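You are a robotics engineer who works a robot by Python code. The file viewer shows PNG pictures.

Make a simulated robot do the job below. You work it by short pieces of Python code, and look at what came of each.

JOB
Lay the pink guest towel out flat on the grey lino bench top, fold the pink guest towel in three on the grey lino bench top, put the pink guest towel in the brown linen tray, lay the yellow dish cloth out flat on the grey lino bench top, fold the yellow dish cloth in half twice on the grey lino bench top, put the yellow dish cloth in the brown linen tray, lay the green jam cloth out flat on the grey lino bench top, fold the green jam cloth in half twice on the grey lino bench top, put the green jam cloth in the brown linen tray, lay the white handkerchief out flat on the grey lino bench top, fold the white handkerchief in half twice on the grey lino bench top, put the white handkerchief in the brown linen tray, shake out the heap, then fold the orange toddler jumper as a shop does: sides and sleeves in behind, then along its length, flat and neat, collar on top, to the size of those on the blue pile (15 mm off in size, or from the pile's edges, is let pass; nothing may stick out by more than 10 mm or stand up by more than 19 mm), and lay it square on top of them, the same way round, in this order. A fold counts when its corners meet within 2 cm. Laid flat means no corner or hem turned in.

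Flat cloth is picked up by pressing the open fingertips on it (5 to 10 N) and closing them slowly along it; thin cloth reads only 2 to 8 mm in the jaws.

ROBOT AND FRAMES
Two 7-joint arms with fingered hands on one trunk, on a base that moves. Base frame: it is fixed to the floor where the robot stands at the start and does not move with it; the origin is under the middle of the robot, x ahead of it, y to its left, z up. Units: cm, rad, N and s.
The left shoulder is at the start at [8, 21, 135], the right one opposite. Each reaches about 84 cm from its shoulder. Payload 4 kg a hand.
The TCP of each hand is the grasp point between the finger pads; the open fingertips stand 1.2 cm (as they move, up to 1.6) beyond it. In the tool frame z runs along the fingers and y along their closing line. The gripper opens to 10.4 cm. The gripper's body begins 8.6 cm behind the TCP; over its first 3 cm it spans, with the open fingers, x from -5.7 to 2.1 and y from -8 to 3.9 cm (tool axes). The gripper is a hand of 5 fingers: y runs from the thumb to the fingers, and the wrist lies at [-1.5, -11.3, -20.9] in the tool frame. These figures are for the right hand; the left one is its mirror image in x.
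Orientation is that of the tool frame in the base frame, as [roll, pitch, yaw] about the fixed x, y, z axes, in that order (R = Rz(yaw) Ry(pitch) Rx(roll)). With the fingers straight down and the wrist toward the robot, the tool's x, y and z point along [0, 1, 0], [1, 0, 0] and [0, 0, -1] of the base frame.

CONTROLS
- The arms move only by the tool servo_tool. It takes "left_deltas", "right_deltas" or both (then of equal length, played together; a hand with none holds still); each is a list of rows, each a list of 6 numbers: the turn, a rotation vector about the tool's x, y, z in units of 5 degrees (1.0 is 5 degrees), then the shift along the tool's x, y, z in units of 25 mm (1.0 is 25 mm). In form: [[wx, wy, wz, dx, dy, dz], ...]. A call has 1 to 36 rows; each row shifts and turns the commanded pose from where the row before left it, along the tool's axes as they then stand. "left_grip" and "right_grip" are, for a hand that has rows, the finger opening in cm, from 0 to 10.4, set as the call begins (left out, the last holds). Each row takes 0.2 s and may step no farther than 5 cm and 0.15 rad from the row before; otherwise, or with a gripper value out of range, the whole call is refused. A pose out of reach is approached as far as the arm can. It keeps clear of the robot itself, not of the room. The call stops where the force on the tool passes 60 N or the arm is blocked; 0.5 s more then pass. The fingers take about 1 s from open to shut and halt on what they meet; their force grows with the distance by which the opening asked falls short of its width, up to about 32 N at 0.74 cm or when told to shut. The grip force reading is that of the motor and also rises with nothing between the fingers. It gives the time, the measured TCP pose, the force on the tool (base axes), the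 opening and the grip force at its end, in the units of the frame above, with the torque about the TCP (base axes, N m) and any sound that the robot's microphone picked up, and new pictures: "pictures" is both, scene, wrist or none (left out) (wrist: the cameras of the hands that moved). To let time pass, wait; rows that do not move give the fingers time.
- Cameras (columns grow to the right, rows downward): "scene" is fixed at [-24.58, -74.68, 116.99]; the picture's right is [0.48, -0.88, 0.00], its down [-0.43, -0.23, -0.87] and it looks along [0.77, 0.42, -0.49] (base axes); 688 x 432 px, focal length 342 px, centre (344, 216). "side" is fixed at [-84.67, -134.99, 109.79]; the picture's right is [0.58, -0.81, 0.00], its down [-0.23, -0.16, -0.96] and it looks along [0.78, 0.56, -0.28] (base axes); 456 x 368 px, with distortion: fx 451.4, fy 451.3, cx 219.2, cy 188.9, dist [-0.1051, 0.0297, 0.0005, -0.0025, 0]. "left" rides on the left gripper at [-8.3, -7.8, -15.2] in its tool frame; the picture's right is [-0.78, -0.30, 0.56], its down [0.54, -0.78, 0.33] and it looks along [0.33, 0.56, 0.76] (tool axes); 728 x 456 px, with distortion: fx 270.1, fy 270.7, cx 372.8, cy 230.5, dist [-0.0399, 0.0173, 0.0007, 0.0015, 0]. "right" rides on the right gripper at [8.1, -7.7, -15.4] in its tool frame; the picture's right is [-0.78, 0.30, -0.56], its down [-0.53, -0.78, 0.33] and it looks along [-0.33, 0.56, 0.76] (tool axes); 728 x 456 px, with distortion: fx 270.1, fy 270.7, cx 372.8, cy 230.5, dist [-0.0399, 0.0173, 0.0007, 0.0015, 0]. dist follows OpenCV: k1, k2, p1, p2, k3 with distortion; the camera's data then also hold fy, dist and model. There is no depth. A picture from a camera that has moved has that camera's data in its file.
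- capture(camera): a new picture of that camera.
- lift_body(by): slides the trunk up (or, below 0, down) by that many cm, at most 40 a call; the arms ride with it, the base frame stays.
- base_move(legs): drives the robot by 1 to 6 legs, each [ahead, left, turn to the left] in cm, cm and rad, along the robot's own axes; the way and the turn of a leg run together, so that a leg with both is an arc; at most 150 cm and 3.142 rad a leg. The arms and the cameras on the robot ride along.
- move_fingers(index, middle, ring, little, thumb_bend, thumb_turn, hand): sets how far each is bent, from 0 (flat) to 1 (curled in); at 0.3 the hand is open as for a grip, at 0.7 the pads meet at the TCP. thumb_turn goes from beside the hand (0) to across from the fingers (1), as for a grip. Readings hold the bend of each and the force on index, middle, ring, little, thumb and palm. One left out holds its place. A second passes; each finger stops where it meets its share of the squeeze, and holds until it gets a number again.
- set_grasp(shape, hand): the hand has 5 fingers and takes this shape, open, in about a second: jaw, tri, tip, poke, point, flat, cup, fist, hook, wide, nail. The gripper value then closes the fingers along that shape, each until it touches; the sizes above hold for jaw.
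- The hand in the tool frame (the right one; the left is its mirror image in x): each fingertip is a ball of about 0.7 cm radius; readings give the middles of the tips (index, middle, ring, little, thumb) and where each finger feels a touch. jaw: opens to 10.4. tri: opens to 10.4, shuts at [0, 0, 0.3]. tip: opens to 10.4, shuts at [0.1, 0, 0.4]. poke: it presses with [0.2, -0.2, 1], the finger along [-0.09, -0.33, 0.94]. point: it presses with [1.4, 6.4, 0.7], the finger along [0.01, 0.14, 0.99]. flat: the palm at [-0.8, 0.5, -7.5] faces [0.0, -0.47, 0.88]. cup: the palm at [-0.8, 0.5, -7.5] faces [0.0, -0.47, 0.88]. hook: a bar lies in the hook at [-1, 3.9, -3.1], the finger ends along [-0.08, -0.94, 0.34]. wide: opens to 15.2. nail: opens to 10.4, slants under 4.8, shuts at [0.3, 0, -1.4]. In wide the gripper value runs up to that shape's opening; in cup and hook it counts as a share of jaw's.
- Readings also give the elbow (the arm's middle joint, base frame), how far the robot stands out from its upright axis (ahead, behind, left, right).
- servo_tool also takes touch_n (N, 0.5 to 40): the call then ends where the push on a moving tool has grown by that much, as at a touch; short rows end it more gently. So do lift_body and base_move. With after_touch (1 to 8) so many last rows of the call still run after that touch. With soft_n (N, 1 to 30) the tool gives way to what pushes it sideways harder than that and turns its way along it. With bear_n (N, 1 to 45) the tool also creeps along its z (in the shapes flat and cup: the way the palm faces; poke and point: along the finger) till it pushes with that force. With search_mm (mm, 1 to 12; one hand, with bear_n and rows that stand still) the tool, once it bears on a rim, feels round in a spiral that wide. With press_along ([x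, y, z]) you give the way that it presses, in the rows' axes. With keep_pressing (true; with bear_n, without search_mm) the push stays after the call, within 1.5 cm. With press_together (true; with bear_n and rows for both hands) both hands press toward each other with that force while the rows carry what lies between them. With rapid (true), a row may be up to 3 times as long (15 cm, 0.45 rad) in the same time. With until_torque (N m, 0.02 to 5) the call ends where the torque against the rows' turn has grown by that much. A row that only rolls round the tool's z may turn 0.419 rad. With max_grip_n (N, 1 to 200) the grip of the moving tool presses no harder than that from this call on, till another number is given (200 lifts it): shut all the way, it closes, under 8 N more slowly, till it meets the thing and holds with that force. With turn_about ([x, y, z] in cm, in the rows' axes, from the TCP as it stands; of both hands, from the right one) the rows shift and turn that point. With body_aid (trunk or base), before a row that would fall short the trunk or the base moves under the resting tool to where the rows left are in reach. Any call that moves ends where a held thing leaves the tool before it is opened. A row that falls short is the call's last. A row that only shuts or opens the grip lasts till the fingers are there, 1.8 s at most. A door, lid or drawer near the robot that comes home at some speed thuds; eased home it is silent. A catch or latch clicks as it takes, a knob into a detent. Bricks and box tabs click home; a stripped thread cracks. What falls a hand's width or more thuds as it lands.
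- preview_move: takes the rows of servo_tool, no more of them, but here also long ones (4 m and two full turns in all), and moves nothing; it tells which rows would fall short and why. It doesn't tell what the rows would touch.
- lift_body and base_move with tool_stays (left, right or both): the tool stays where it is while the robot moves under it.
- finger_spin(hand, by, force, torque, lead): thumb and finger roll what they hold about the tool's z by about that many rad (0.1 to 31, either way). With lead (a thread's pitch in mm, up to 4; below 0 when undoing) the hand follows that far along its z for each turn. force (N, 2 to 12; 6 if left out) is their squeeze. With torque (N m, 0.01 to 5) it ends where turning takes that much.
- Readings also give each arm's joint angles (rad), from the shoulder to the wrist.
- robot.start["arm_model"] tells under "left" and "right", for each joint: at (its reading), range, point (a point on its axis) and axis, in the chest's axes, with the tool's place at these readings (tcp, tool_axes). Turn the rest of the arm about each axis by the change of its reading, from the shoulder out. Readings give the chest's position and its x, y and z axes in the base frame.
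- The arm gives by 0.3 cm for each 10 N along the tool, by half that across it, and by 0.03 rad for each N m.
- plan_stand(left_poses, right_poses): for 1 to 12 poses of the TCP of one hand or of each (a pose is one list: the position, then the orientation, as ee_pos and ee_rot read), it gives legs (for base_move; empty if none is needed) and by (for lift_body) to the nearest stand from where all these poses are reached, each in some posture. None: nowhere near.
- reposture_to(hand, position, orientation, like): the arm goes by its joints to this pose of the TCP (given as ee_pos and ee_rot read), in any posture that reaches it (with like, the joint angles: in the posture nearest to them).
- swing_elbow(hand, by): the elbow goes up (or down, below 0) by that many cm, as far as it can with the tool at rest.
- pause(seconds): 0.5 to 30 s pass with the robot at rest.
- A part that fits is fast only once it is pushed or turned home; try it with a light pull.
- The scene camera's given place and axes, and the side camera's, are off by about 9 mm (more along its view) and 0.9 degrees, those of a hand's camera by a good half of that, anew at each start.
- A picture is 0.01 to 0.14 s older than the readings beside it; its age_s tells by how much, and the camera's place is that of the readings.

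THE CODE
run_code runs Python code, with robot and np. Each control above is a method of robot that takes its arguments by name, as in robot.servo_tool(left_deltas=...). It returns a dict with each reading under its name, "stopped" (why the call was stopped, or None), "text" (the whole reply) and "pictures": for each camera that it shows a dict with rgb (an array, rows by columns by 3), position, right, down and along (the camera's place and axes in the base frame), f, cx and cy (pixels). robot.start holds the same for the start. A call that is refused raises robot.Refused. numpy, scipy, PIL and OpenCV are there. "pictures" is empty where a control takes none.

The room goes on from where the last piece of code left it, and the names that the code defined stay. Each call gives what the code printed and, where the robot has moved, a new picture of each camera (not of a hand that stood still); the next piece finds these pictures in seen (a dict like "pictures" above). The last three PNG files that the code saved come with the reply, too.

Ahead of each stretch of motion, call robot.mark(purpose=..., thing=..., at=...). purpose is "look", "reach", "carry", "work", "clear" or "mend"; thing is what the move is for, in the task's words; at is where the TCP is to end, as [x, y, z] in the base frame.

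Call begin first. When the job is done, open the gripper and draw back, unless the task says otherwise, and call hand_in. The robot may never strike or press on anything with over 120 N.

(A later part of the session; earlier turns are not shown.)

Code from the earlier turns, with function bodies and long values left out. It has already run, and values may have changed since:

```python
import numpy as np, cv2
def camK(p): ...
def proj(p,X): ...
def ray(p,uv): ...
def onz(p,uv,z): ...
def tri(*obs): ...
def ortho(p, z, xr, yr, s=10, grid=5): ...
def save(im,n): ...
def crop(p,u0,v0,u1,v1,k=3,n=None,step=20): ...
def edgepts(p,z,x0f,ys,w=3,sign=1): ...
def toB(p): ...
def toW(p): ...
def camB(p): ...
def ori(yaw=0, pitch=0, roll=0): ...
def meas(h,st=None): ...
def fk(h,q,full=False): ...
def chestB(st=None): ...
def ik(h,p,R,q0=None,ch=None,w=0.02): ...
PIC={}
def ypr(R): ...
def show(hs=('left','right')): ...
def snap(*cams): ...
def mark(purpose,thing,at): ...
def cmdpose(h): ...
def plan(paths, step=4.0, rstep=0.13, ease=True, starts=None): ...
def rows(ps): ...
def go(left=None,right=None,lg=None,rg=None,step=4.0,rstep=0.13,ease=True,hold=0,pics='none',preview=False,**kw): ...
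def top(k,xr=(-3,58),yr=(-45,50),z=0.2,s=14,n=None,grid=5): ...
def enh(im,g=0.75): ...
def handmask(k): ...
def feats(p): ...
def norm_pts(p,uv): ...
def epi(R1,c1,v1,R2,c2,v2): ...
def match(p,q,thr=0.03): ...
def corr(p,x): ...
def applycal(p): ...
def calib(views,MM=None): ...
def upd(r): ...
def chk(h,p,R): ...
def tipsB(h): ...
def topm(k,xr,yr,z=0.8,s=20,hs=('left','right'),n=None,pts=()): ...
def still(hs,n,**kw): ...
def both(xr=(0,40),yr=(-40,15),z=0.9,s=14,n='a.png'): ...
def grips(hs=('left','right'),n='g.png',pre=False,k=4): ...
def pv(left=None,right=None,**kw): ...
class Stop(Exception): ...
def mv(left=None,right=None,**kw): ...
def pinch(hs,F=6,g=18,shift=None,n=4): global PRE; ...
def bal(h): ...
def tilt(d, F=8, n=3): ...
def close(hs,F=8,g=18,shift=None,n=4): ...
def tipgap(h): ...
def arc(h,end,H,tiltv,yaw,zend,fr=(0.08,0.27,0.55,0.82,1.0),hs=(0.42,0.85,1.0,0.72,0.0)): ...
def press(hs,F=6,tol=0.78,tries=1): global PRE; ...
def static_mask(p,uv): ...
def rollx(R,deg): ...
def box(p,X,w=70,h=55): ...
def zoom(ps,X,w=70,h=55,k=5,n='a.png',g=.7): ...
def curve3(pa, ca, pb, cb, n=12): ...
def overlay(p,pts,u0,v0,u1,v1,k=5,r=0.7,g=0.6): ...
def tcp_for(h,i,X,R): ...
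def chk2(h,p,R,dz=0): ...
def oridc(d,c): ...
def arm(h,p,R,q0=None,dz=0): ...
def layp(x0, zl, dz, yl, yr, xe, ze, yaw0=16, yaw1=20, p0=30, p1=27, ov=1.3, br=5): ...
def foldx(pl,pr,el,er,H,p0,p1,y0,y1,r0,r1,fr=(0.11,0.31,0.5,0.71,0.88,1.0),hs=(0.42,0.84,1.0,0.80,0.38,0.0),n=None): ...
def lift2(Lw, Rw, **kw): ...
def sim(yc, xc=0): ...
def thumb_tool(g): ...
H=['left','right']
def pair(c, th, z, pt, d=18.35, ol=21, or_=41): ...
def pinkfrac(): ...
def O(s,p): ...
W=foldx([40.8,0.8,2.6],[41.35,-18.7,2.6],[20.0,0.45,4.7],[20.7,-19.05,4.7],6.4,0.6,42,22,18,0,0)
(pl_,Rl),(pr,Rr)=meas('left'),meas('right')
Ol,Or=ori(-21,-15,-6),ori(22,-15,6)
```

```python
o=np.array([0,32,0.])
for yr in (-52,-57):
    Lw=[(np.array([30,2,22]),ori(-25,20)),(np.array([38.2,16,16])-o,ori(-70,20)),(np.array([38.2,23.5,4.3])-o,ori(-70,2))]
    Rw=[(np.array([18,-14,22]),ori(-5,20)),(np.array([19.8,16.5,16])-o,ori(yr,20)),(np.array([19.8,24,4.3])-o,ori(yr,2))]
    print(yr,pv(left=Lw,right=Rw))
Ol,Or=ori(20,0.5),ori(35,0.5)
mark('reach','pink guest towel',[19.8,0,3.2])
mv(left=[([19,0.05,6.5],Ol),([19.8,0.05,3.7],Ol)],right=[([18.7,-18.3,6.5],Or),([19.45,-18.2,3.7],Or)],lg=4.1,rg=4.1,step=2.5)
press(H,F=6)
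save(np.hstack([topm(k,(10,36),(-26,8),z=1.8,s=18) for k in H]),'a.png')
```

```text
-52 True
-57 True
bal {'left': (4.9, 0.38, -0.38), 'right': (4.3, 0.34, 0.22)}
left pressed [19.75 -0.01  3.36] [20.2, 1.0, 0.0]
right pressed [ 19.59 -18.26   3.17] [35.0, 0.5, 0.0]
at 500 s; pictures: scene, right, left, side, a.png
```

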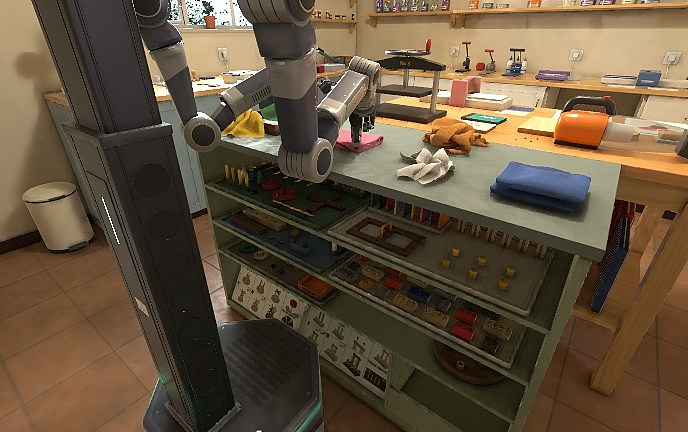

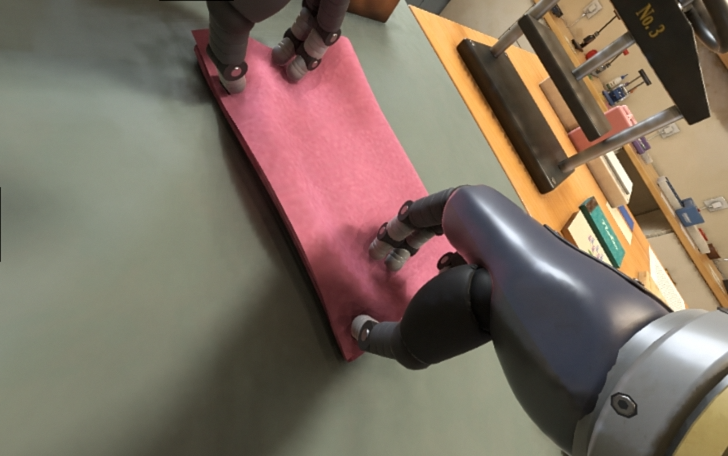

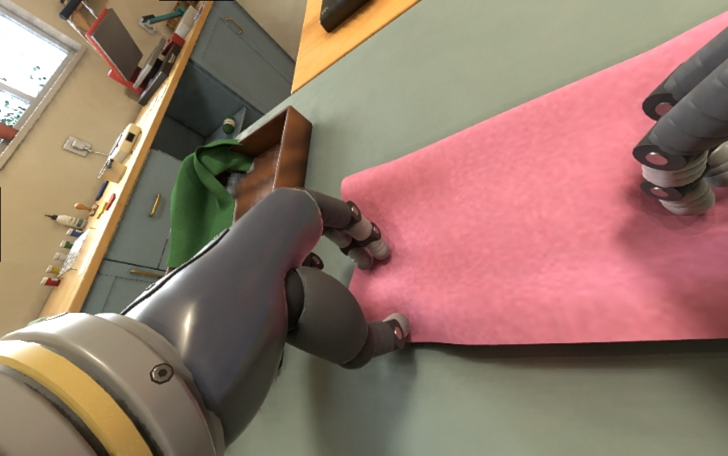

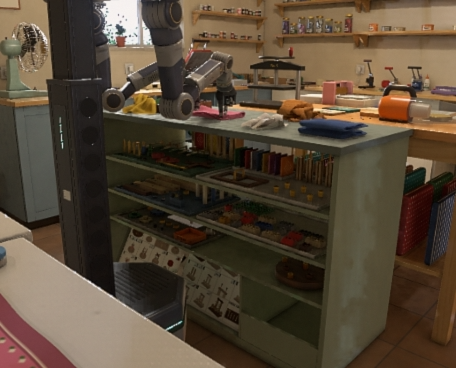

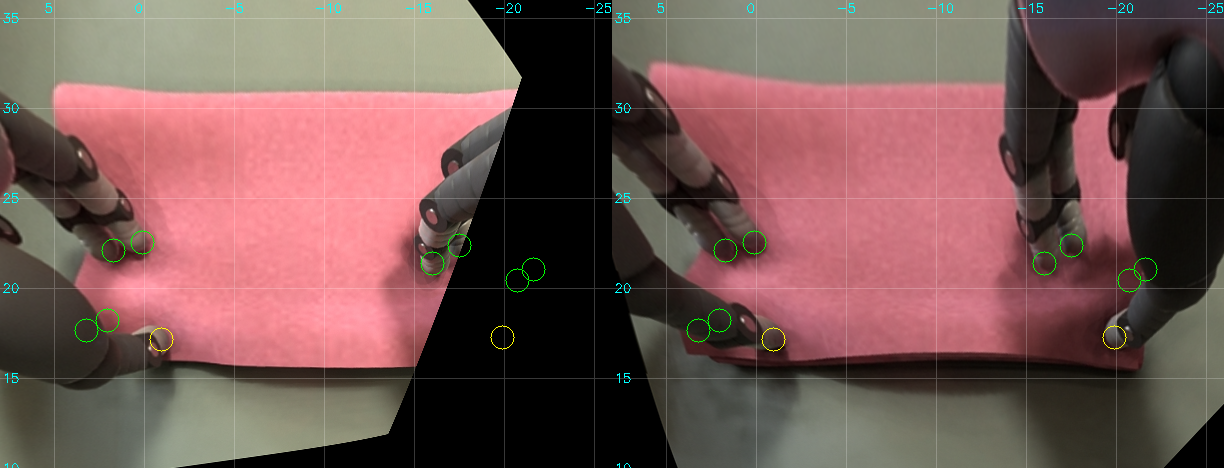

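```python
show(H)
```

```text
left p [19.75 -0.01  3.36] ypr [20.2  1.   0. ] F [0.4 0.8 4.9] gap 4.07 gf 0.1 ff [0.0, 0.1, 0.0, 0.1, 0.1, 0.0] elb [-16.   7.  10.]
right p [ 19.59 -18.26   3.17] ypr [35.   0.5  0. ] F [-0.1 -0.6  4.3] gap 3.96 gf 0.0 ff [0.0, 0.0, 0.1, 0.1, 0.0, 0.0] elb [-15. -30.  10.]
at 500 s; pictures: none, as the robot has not moved
```

```python
mark('reach','pink guest towel',[19.5,-9,3.2])
close(H,F=6,g=11,shift={'left':(0,-0.25),'right':(0,0.25)})
mark('carry','pink guest towel',[20,-9,6.5])
pl,Rl=meas('left'); pr,Rr=meas('right')
r=lift2([(pl+[0.3,0,3.2],ori(20,4))],[(pr+[0.3,0,3.2],ori(35,4))],step=1.5)
show(H); print([tipgap(h) for h in H])
grips(); snap('scene','side')
```

```text
left mid ([2.72, 2.56], (7.2, -0.1, -0.08)) dt 1.7 now [19.77 -0.35  3.21] tipgap [1.62, 2.19] gap 0.01 F [-1.6, -1.9, 7.8]
right mid ([2.46, 2.34], (6.0, -0.48, 0.2)) dt 1.7 now [ 19.6  -18.18   3.31] tipgap [1.88, 2.01] gap 0.0 F [-0.1, 0.3, 6.5]
left p [19.86 -0.39  6.15] ypr [20.1  3.8  0.4] F [-0.4 -0.9 -0.7] gap 0.0 gf 11.2 ff [0.0, 0.0, 0.0, 0.1, 0.0, 0.0] elb [-16.   7.  10.]
right p [ 19.98 -17.99   6.12] ypr [34.8  3.5 -0.1] F [-0.4  0.5  0.3] gap 0.0 gf 10.9 ff [0.1, 0.0, 0.0, 0.0, 0.0, 0.0] elb [-15. -30.  10.]
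[[1.72, 1.96], [1.9, 2.01]]
at 504 s; pictures: scene, right, left, side, g.png
```

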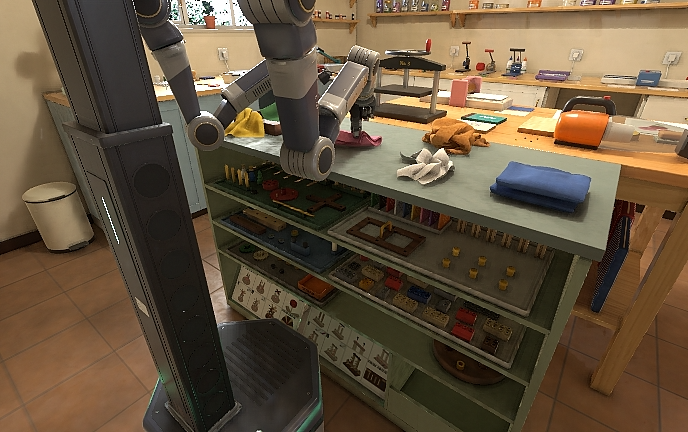

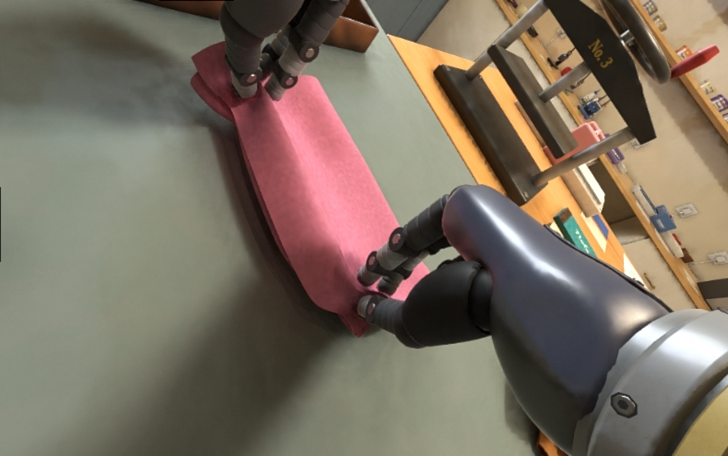

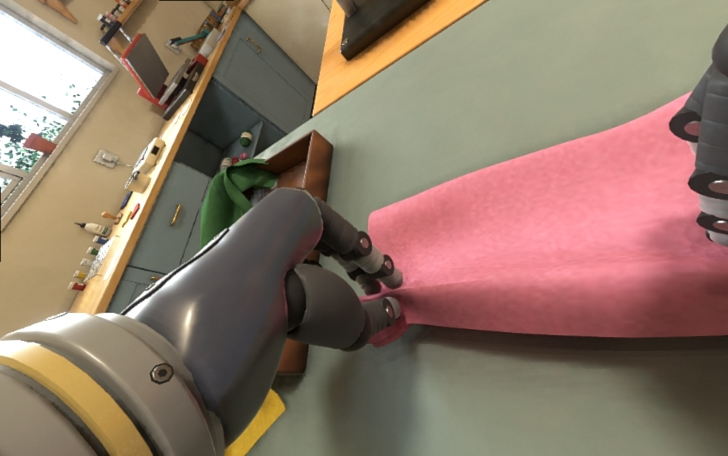

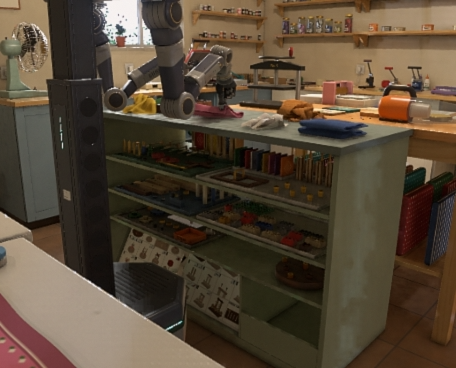

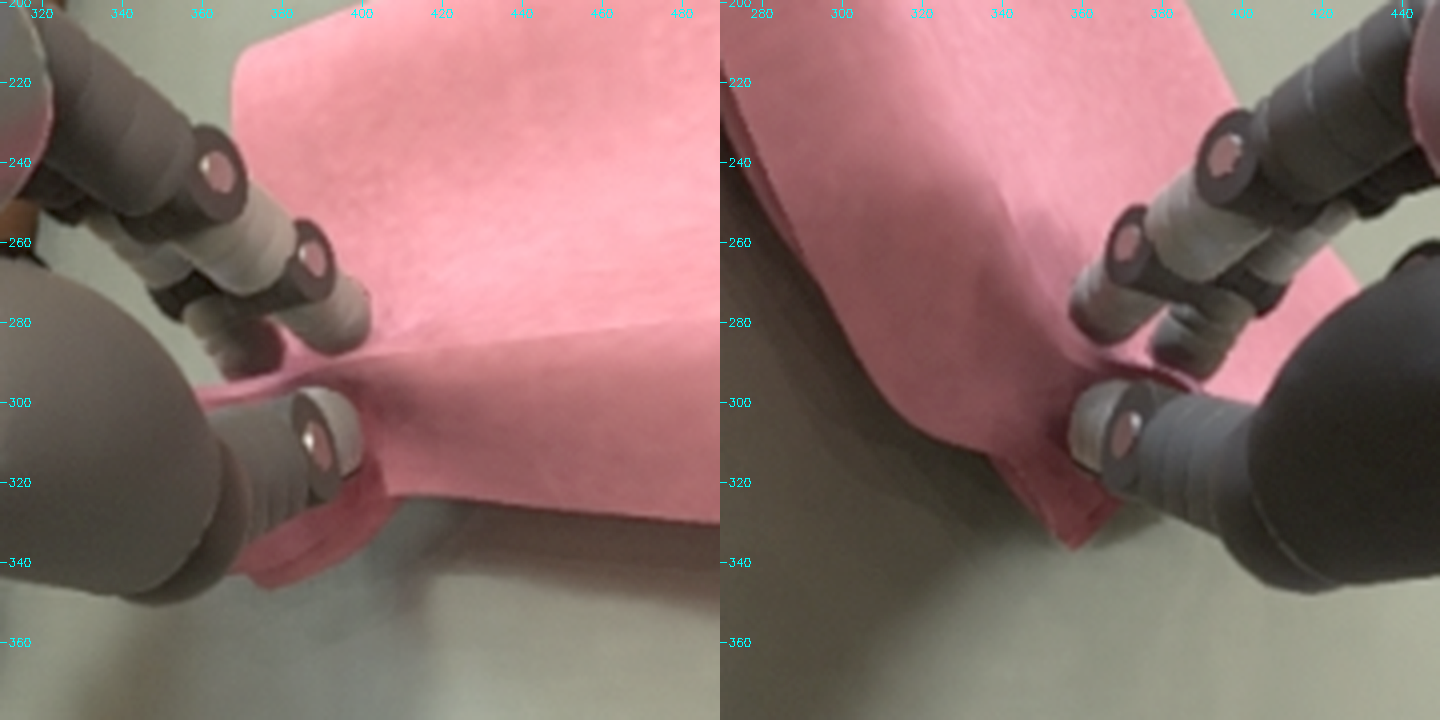

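```python
save(enh(crop(PIC['right'],170,20,440,350,4),0.6),'a.png')
save(enh(crop(PIC['left'],340,240,728,400,3),0.6),'b.png')
```

```text
at 504 s; pictures: a.png, b.png
```

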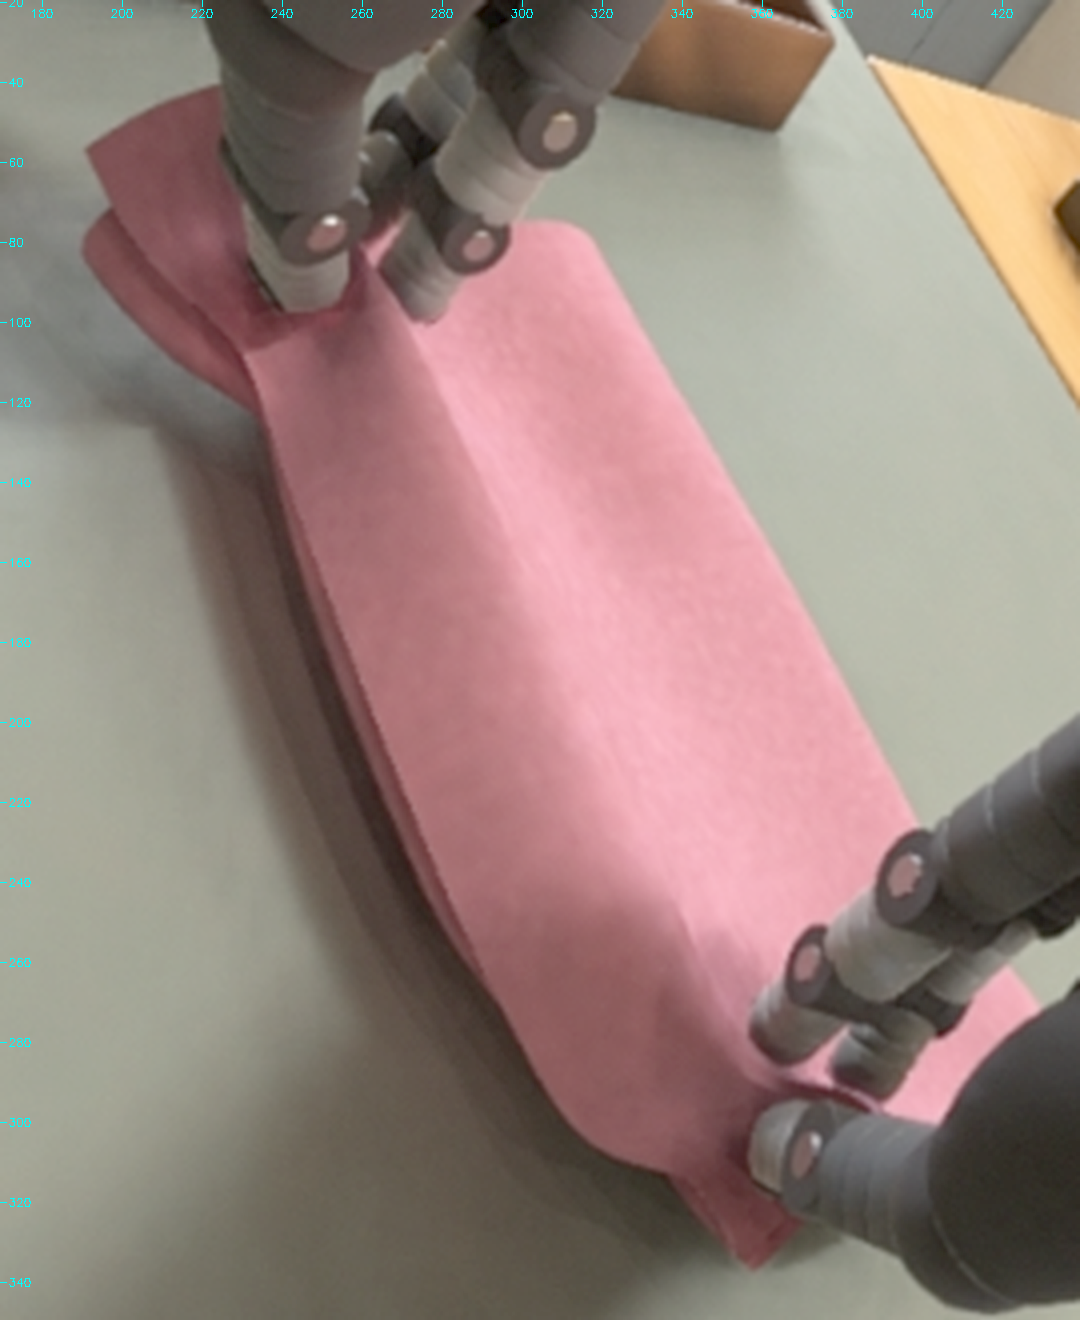

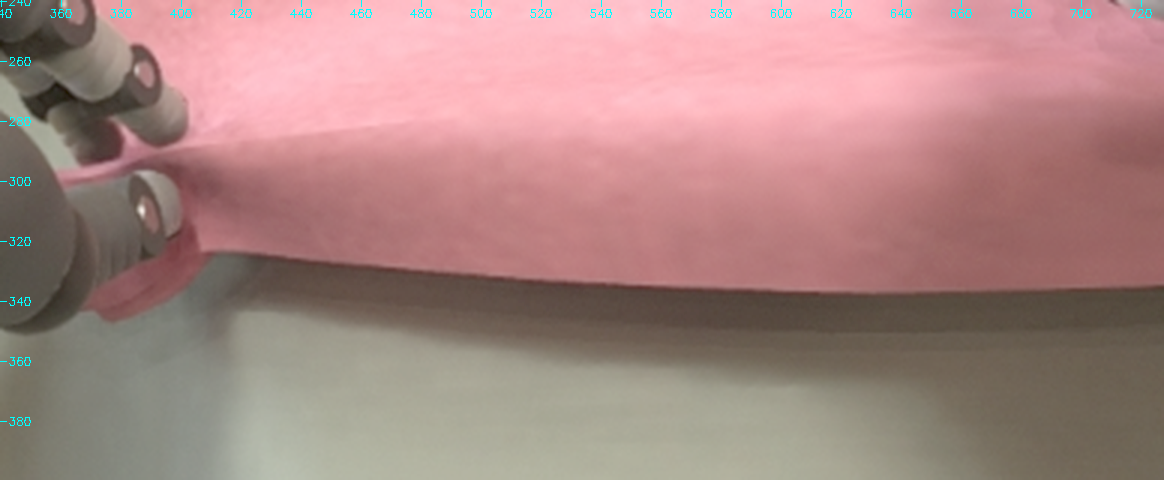

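```python
D=17.8
wp=[([21.5,-9.2],0,10,10),([25,-10,],0,17,18)]
Lw=[];Rw=[]
for c,th,z,pt in wp:
    a,b=pair(c,th,z,pt,d=D,ol=20,or_=35); Lw.append(a); Rw.append(b)
mark('carry','pink guest towel',[25,-10,17])
r=lift2(Lw,Rw,step=2.0)
show(H); print([tipgap(h) for h in H])
grips(); snap('scene','side')
```

```text
left p [24.89 -1.02 17.08] ypr [20.1 18.1 -0.1] F [-0.1 -0.3 -0.5] gap 0.0 gf 10.8 ff [0.0, 0.1, 0.1, 0.0, 0.0, 0.0] elb [-10.   5.  12.]
right p [ 24.78 -18.87  17.19] ypr [35.  18.4  0.1] F [-0.1  1.2 -0.5] gap 0.0 gf 10.9 ff [0.0, 0.0, 0.0, 0.1, 0.0, 0.0] elb [ -9. -29.  12.]
[[1.61, 2.05], [1.83, 1.94]]
at 507 s; pictures: scene, right, left, side, g.png
```

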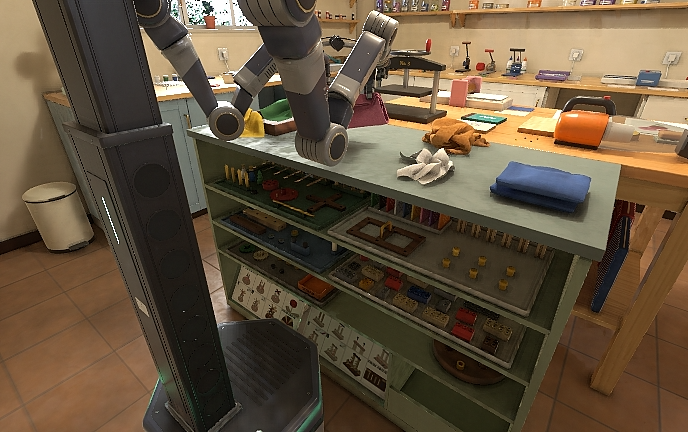

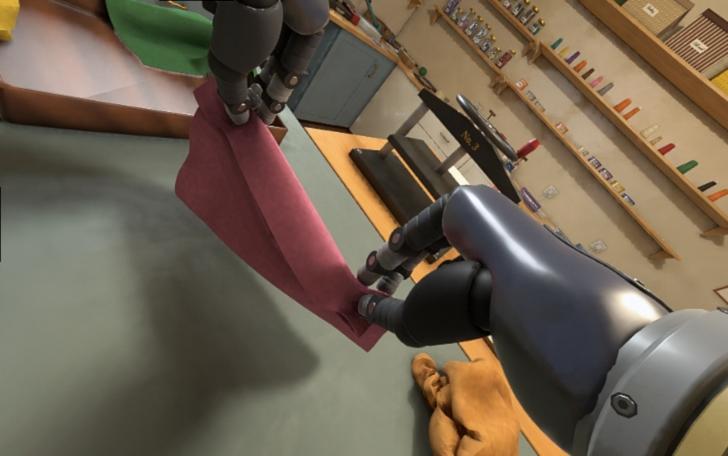

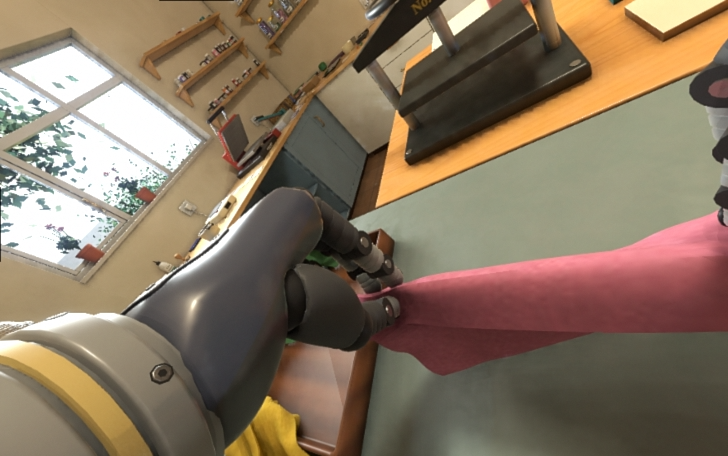

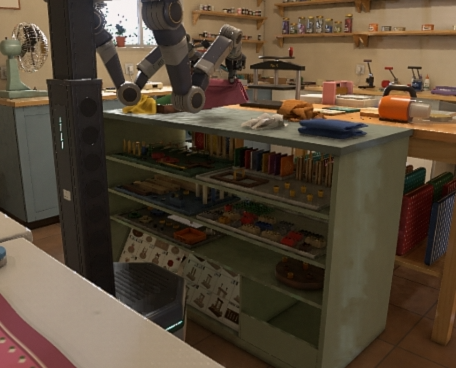

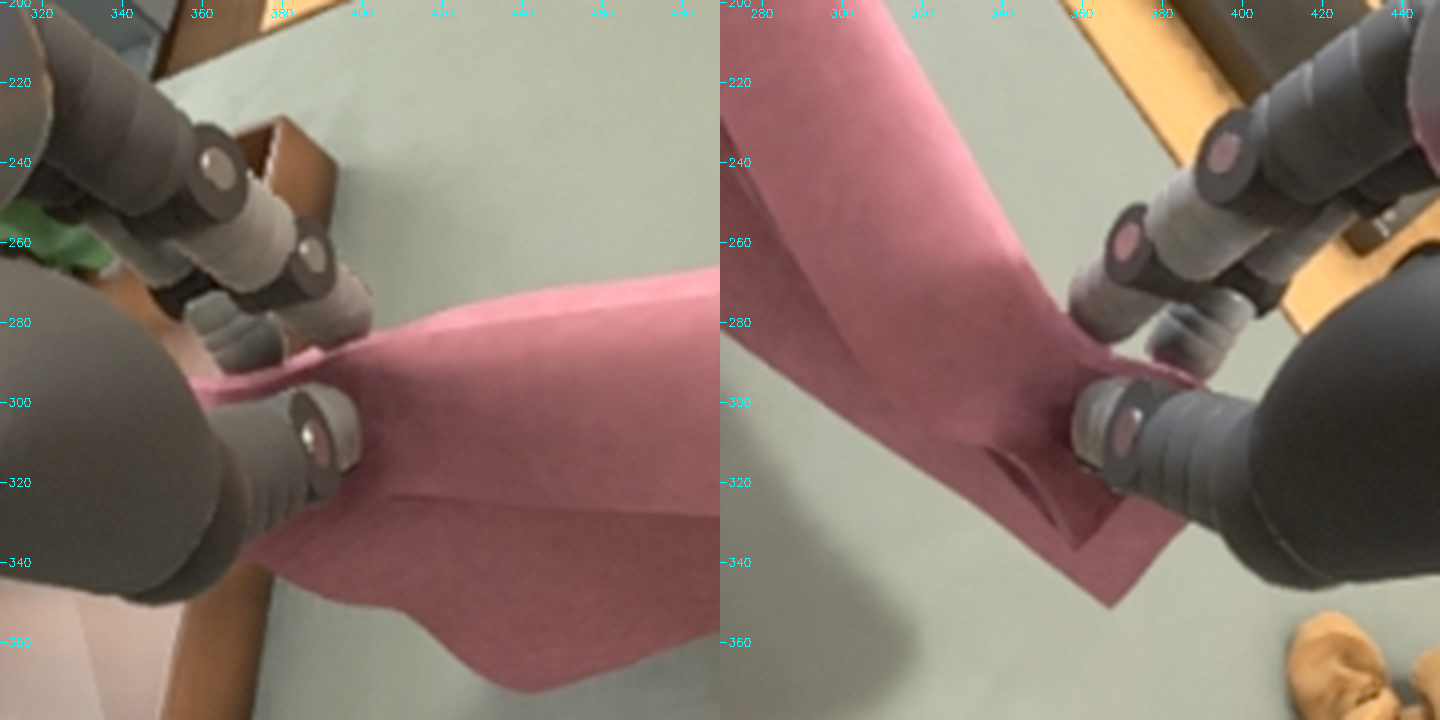

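```python
wp=[([26.8,-11.5],-22,19,20),([28,-13],-45,20,20),([28.6,-14.5],-68,20,20),([28.8,-16],-91.6,20,20)]
Lw=[];Rw=[]
for c,th,z,pt in wp:
    a,b=pair(c,th,z,pt,d=D,ol=20,or_=35); Lw.append(a); Rw.append(b)
mark('carry','pink guest towel',[28.8,-16,20])
r=lift2(Lw,Rw,step=2.5,rstep=0.1)
show(H); print([tipgap(h) for h in H])
grips(); snap('scene','side')
```

```text
left p [ 37.95 -16.23  20.08] ypr [-71.7  20.2  -0.2] F [-0.8 -0.2 -0.3] gap 0.0 gf 10.8 ff [0.0, 0.0, 0.0, 0.0, 0.0, 0.0] elb [ 5.  5. 27.]
right p [ 19.95 -15.85  19.83] ypr [-56.4  20.   -0.2] F [1.7 0.2 0.4] gap 0.0 gf 11.0 ff [0.0, 0.0, 0.0, 0.1, 0.0, 0.1] elb [-10. -16.  16.]
[[1.82, 1.75], [1.45, 1.9]]
at 512 s; pictures: scene, right, left, side, g.png
```

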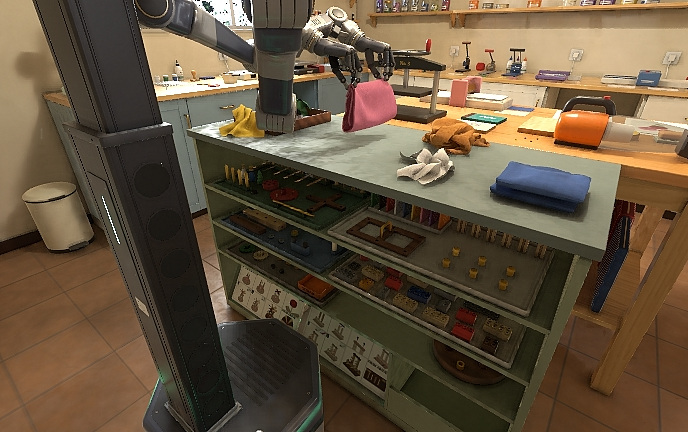

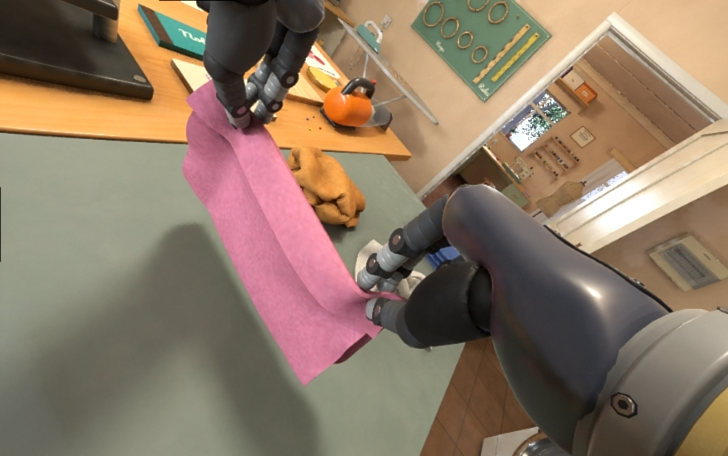

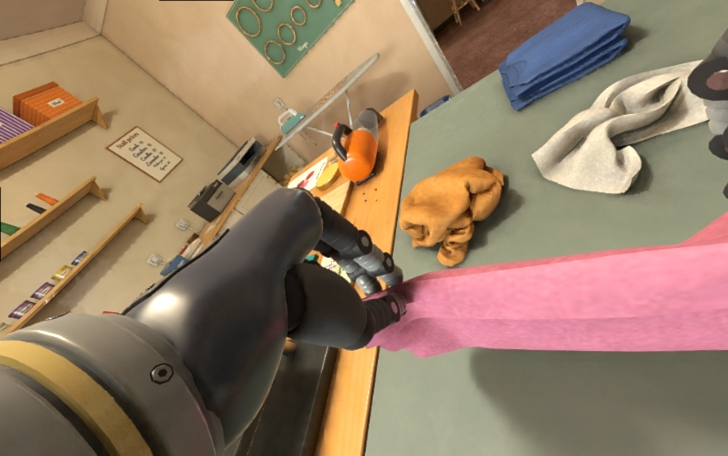

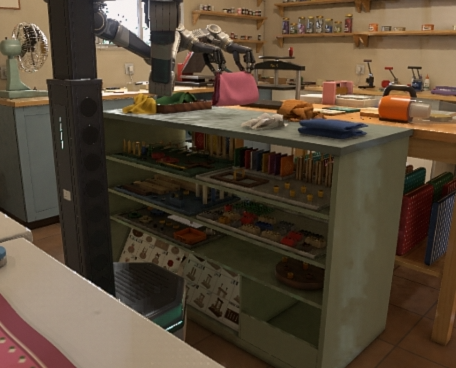

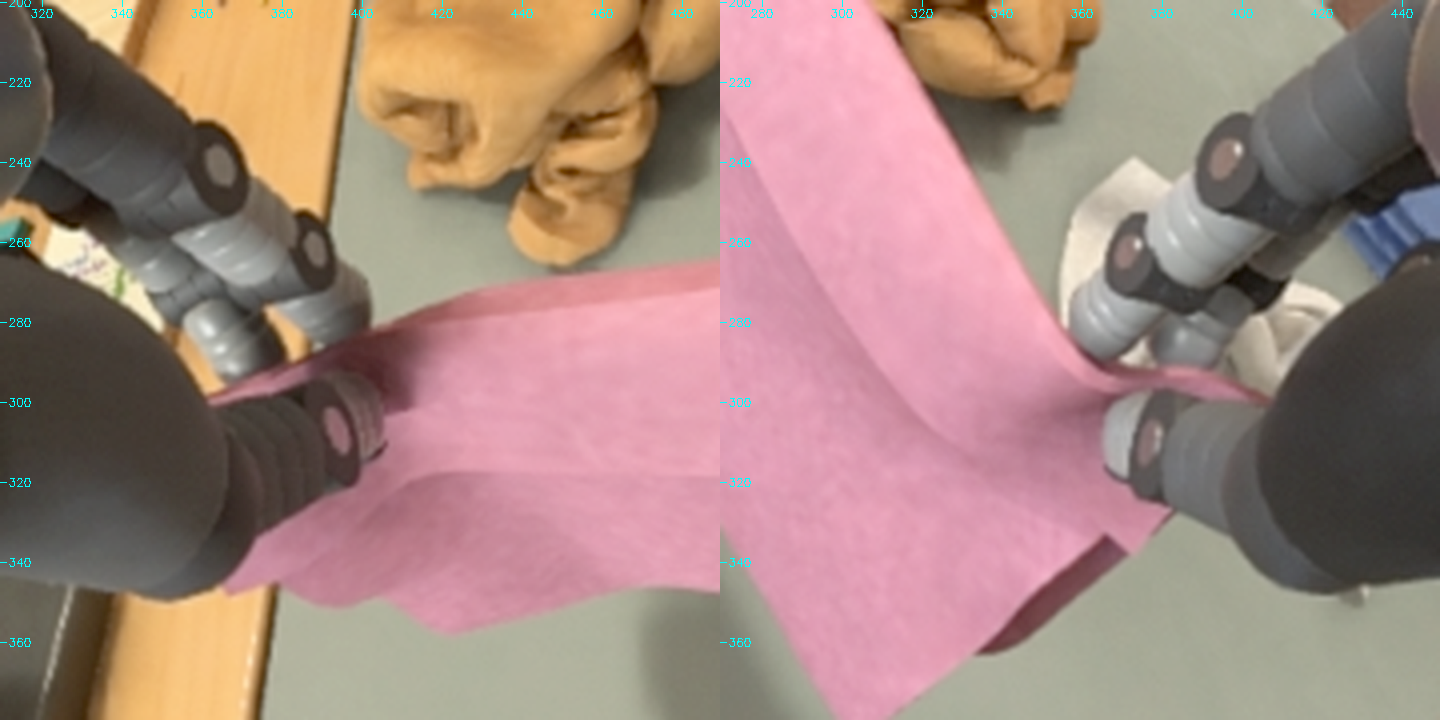

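```python
KEEP_L1=PIC['left']
save(enh(crop(PIC['right'],170,60,440,400,4),0.9),'a.png')
save(np.hstack([enh(crop(PIC['scene'],320,50,420,150,8),0.8),enh(crop(PIC['side'],185,35,285,135,8),0.8)]),'b.png')
```

```text
at 512 s; pictures: a.png, b.png
```

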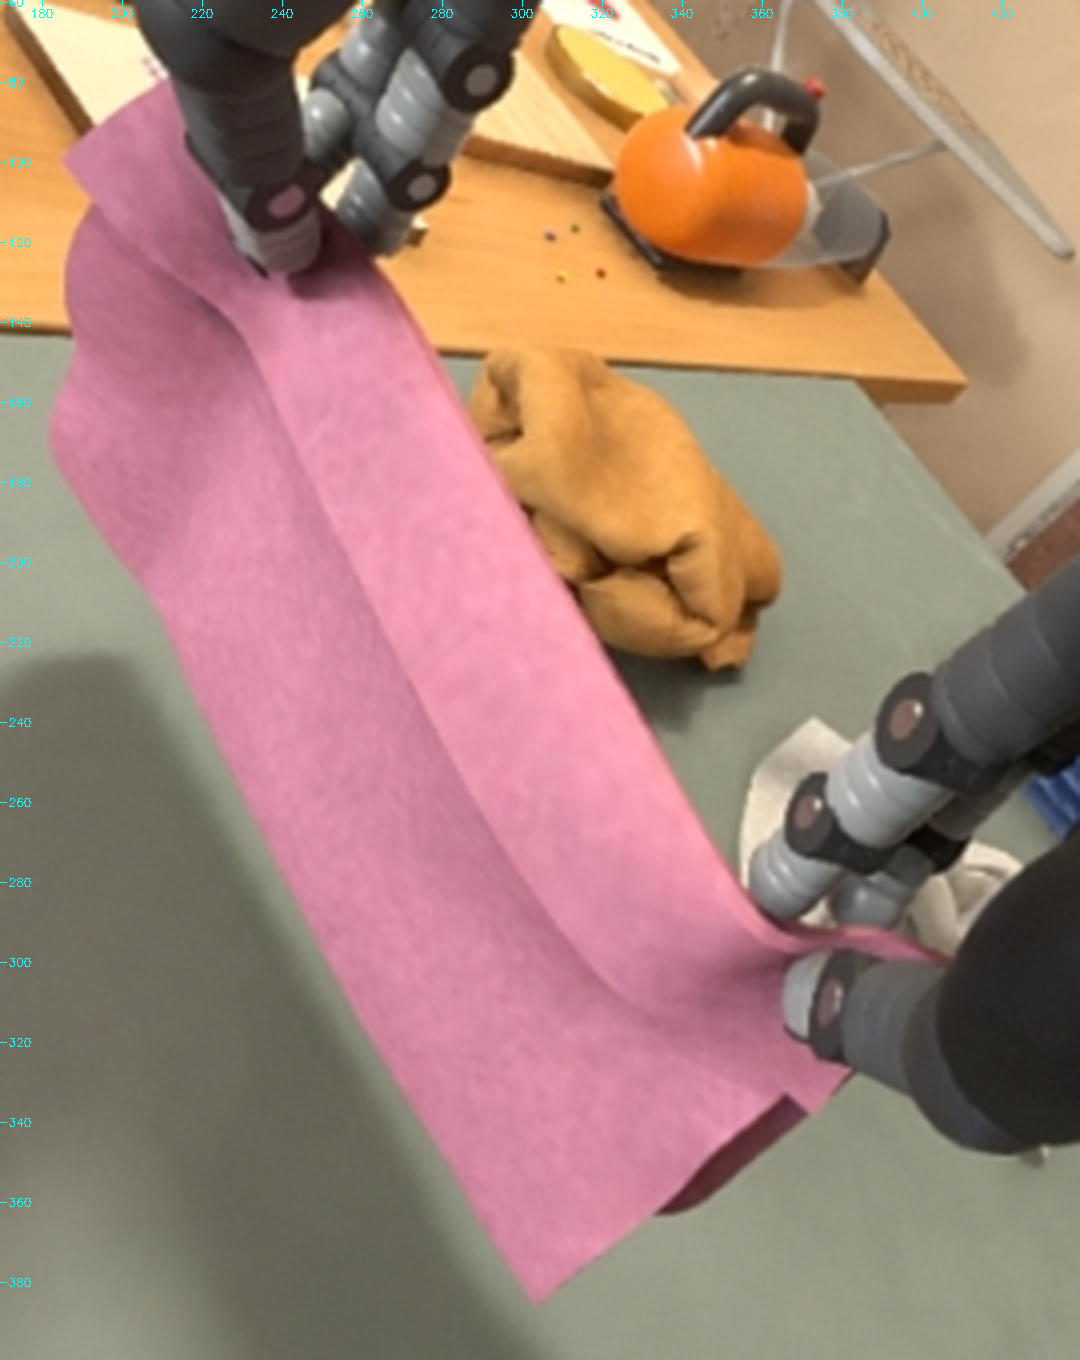

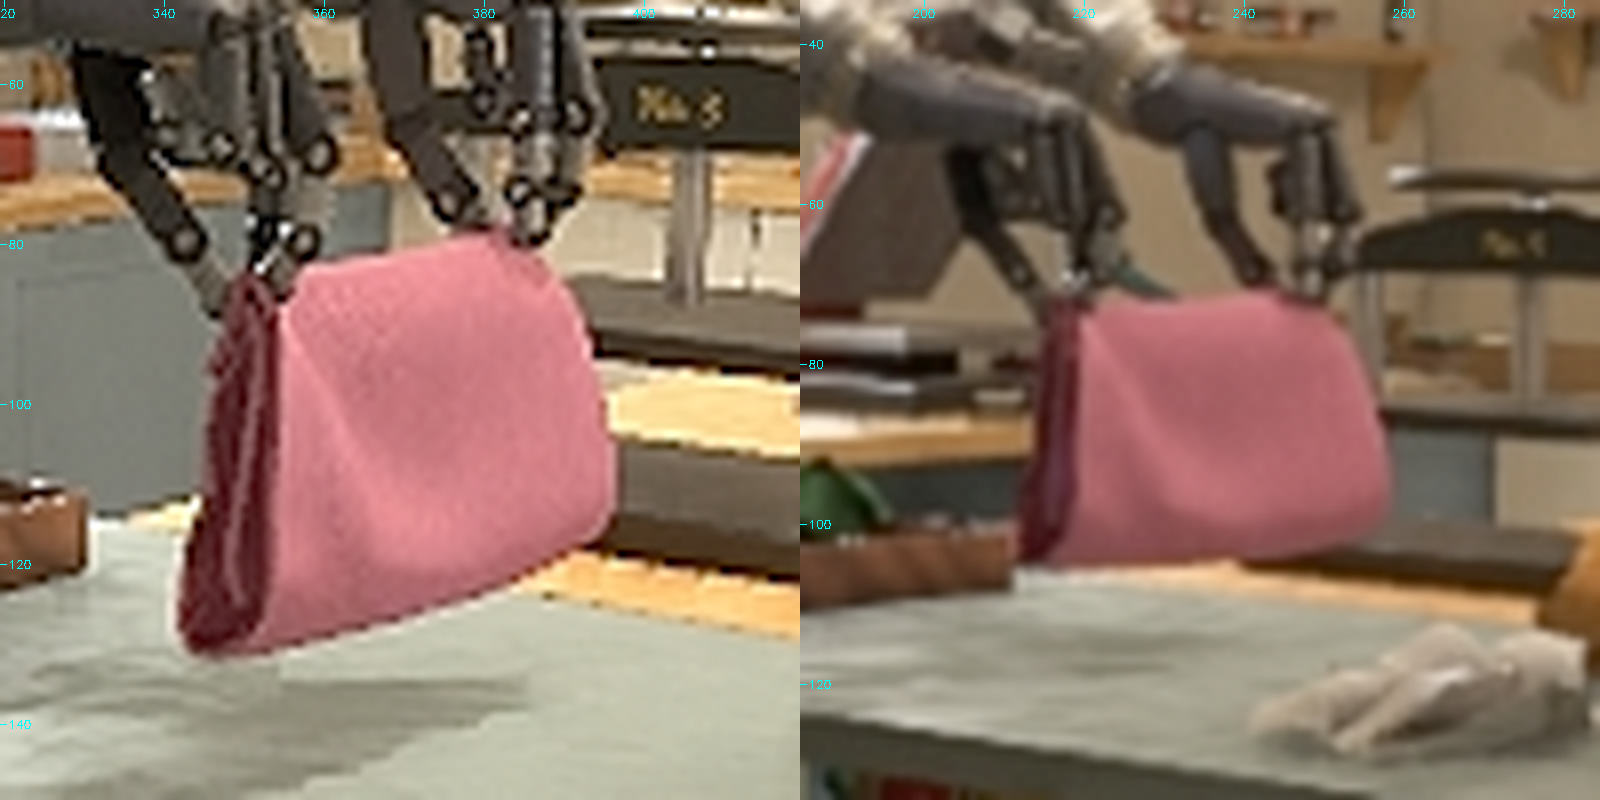

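```python
mark('carry','pink guest towel',[28.8,16,20])
r=upd(robot.base_move(legs=[[0,32,0]])); print(r['stopped'])
show(H); print([tipgap(h) for h in H]); print(chestB())
snap('scene','side','left','right')
save(np.hstack([enh(crop(PIC['scene'],240,40,360,150,7),0.8),enh(crop(PIC['side'],115,30,235,140,7),0.8)]),'b.png')
```

```text
None
left p [37.9  14.94 20.  ] ypr [-71.7  20.   -0.2] F [-0.4 -0.7 -0.3] gap 0.0 gf 10.5 ff [0.0, 0.0, 0.0, 0.0, 0.1, 0.1] elb [ 5. 37. 27.]
right p [20.   15.46 19.77] ypr [-56.5  19.9  -0.2] F [ 0.6 -0.6 -0.4] gap 0.0 gf 10.7 ff [0.0, 0.0, 0.0, 0.1, 0.1, 0.1] elb [-10.  16.  17.]
[[1.82, 1.75], [1.45, 1.9]]
(array([-29.76538043,  20.41927539,  38.82      ]), array([[ 1.00004771,  0.00068295,  0.00159897],
       [-0.00068295,  1.00004771, -0.00128581],
       [-0.0016    ,  0.0013    ,  1.        ]]))
at 517 s; pictures: scene, right, left, side, b.png
```

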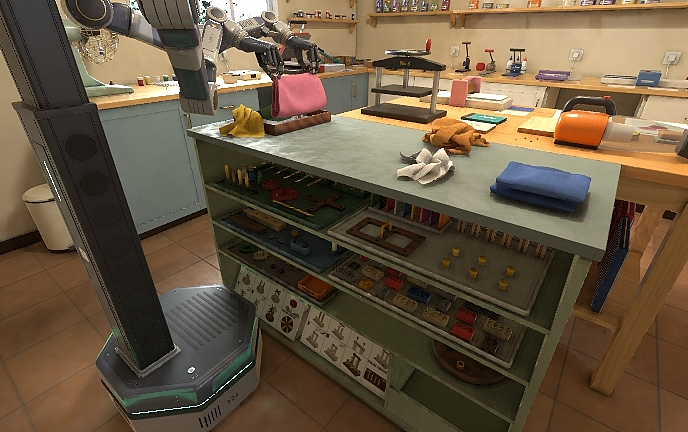

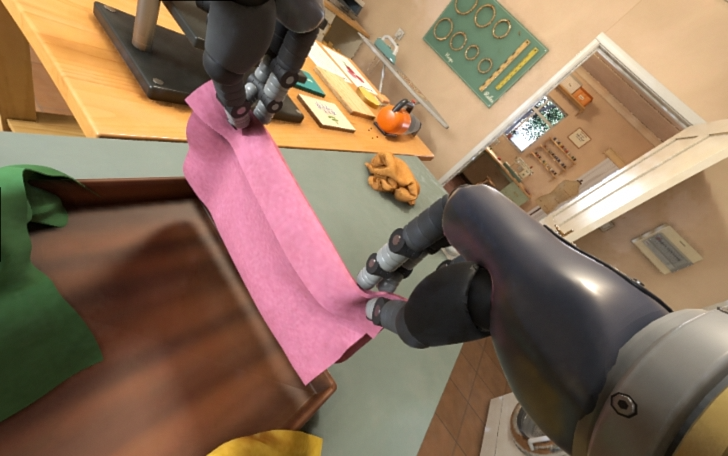

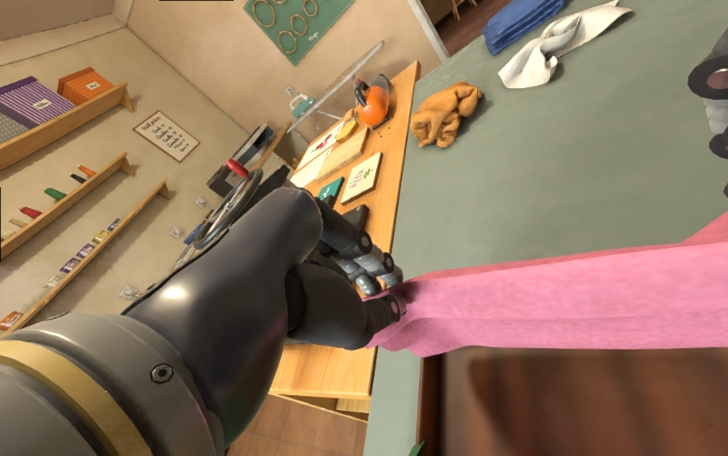

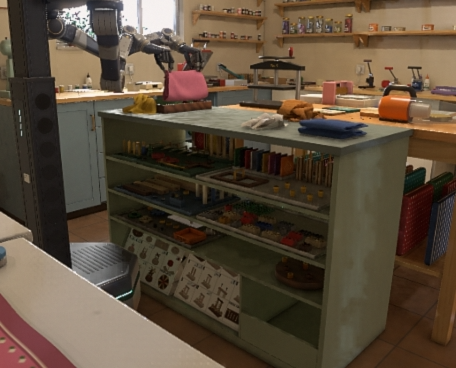

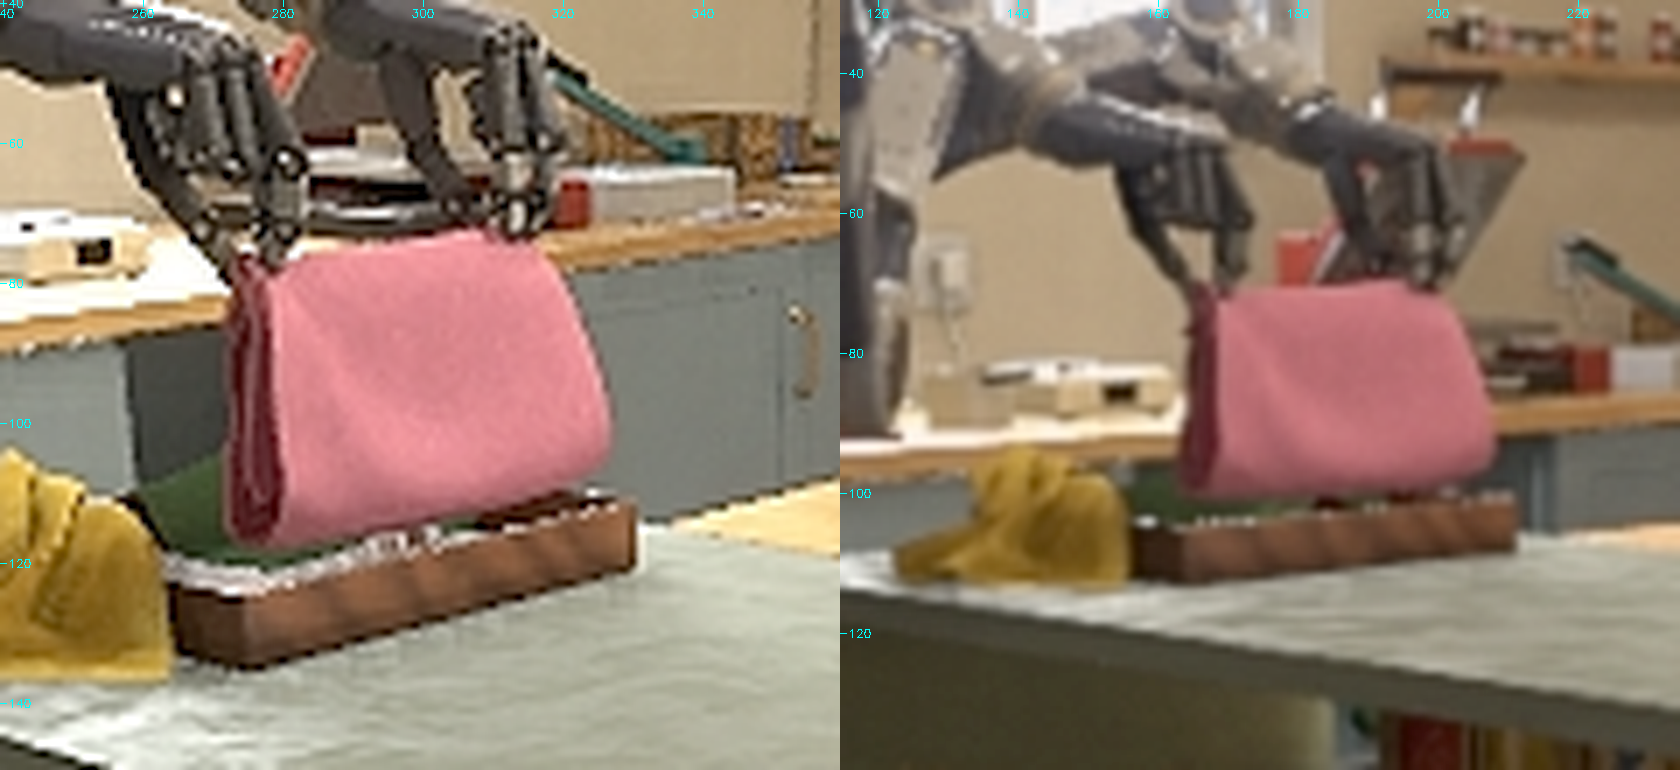

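```python
save(np.hstack([top('right',(8,50),(5,42),z=1.3,s=20),top('right',(8,50),(5,42),z=5.4,s=20)]),'a.png')
save(top('left',(8,50),(5,42),z=5.4,s=20),'b.png')
for uv in[(305,385),(183,168),(336,362)]:
    print(uv,[onz(PIC['right'],*uv,z).round(1) for z in(8,9,10,11)])
```

```text
Traceback (most recent call last):
  File "code170", line 4, in <module>
    print(uv,[onz(PIC['right'],*uv,z).round(1) for z in(8,9,10,11)])
              ~~~^^^^^^^^^^^^^^^^^^^^
TypeError: onz() takes 3 positional arguments but 4 were given
at 517 s; pictures: a.png, b.png
```

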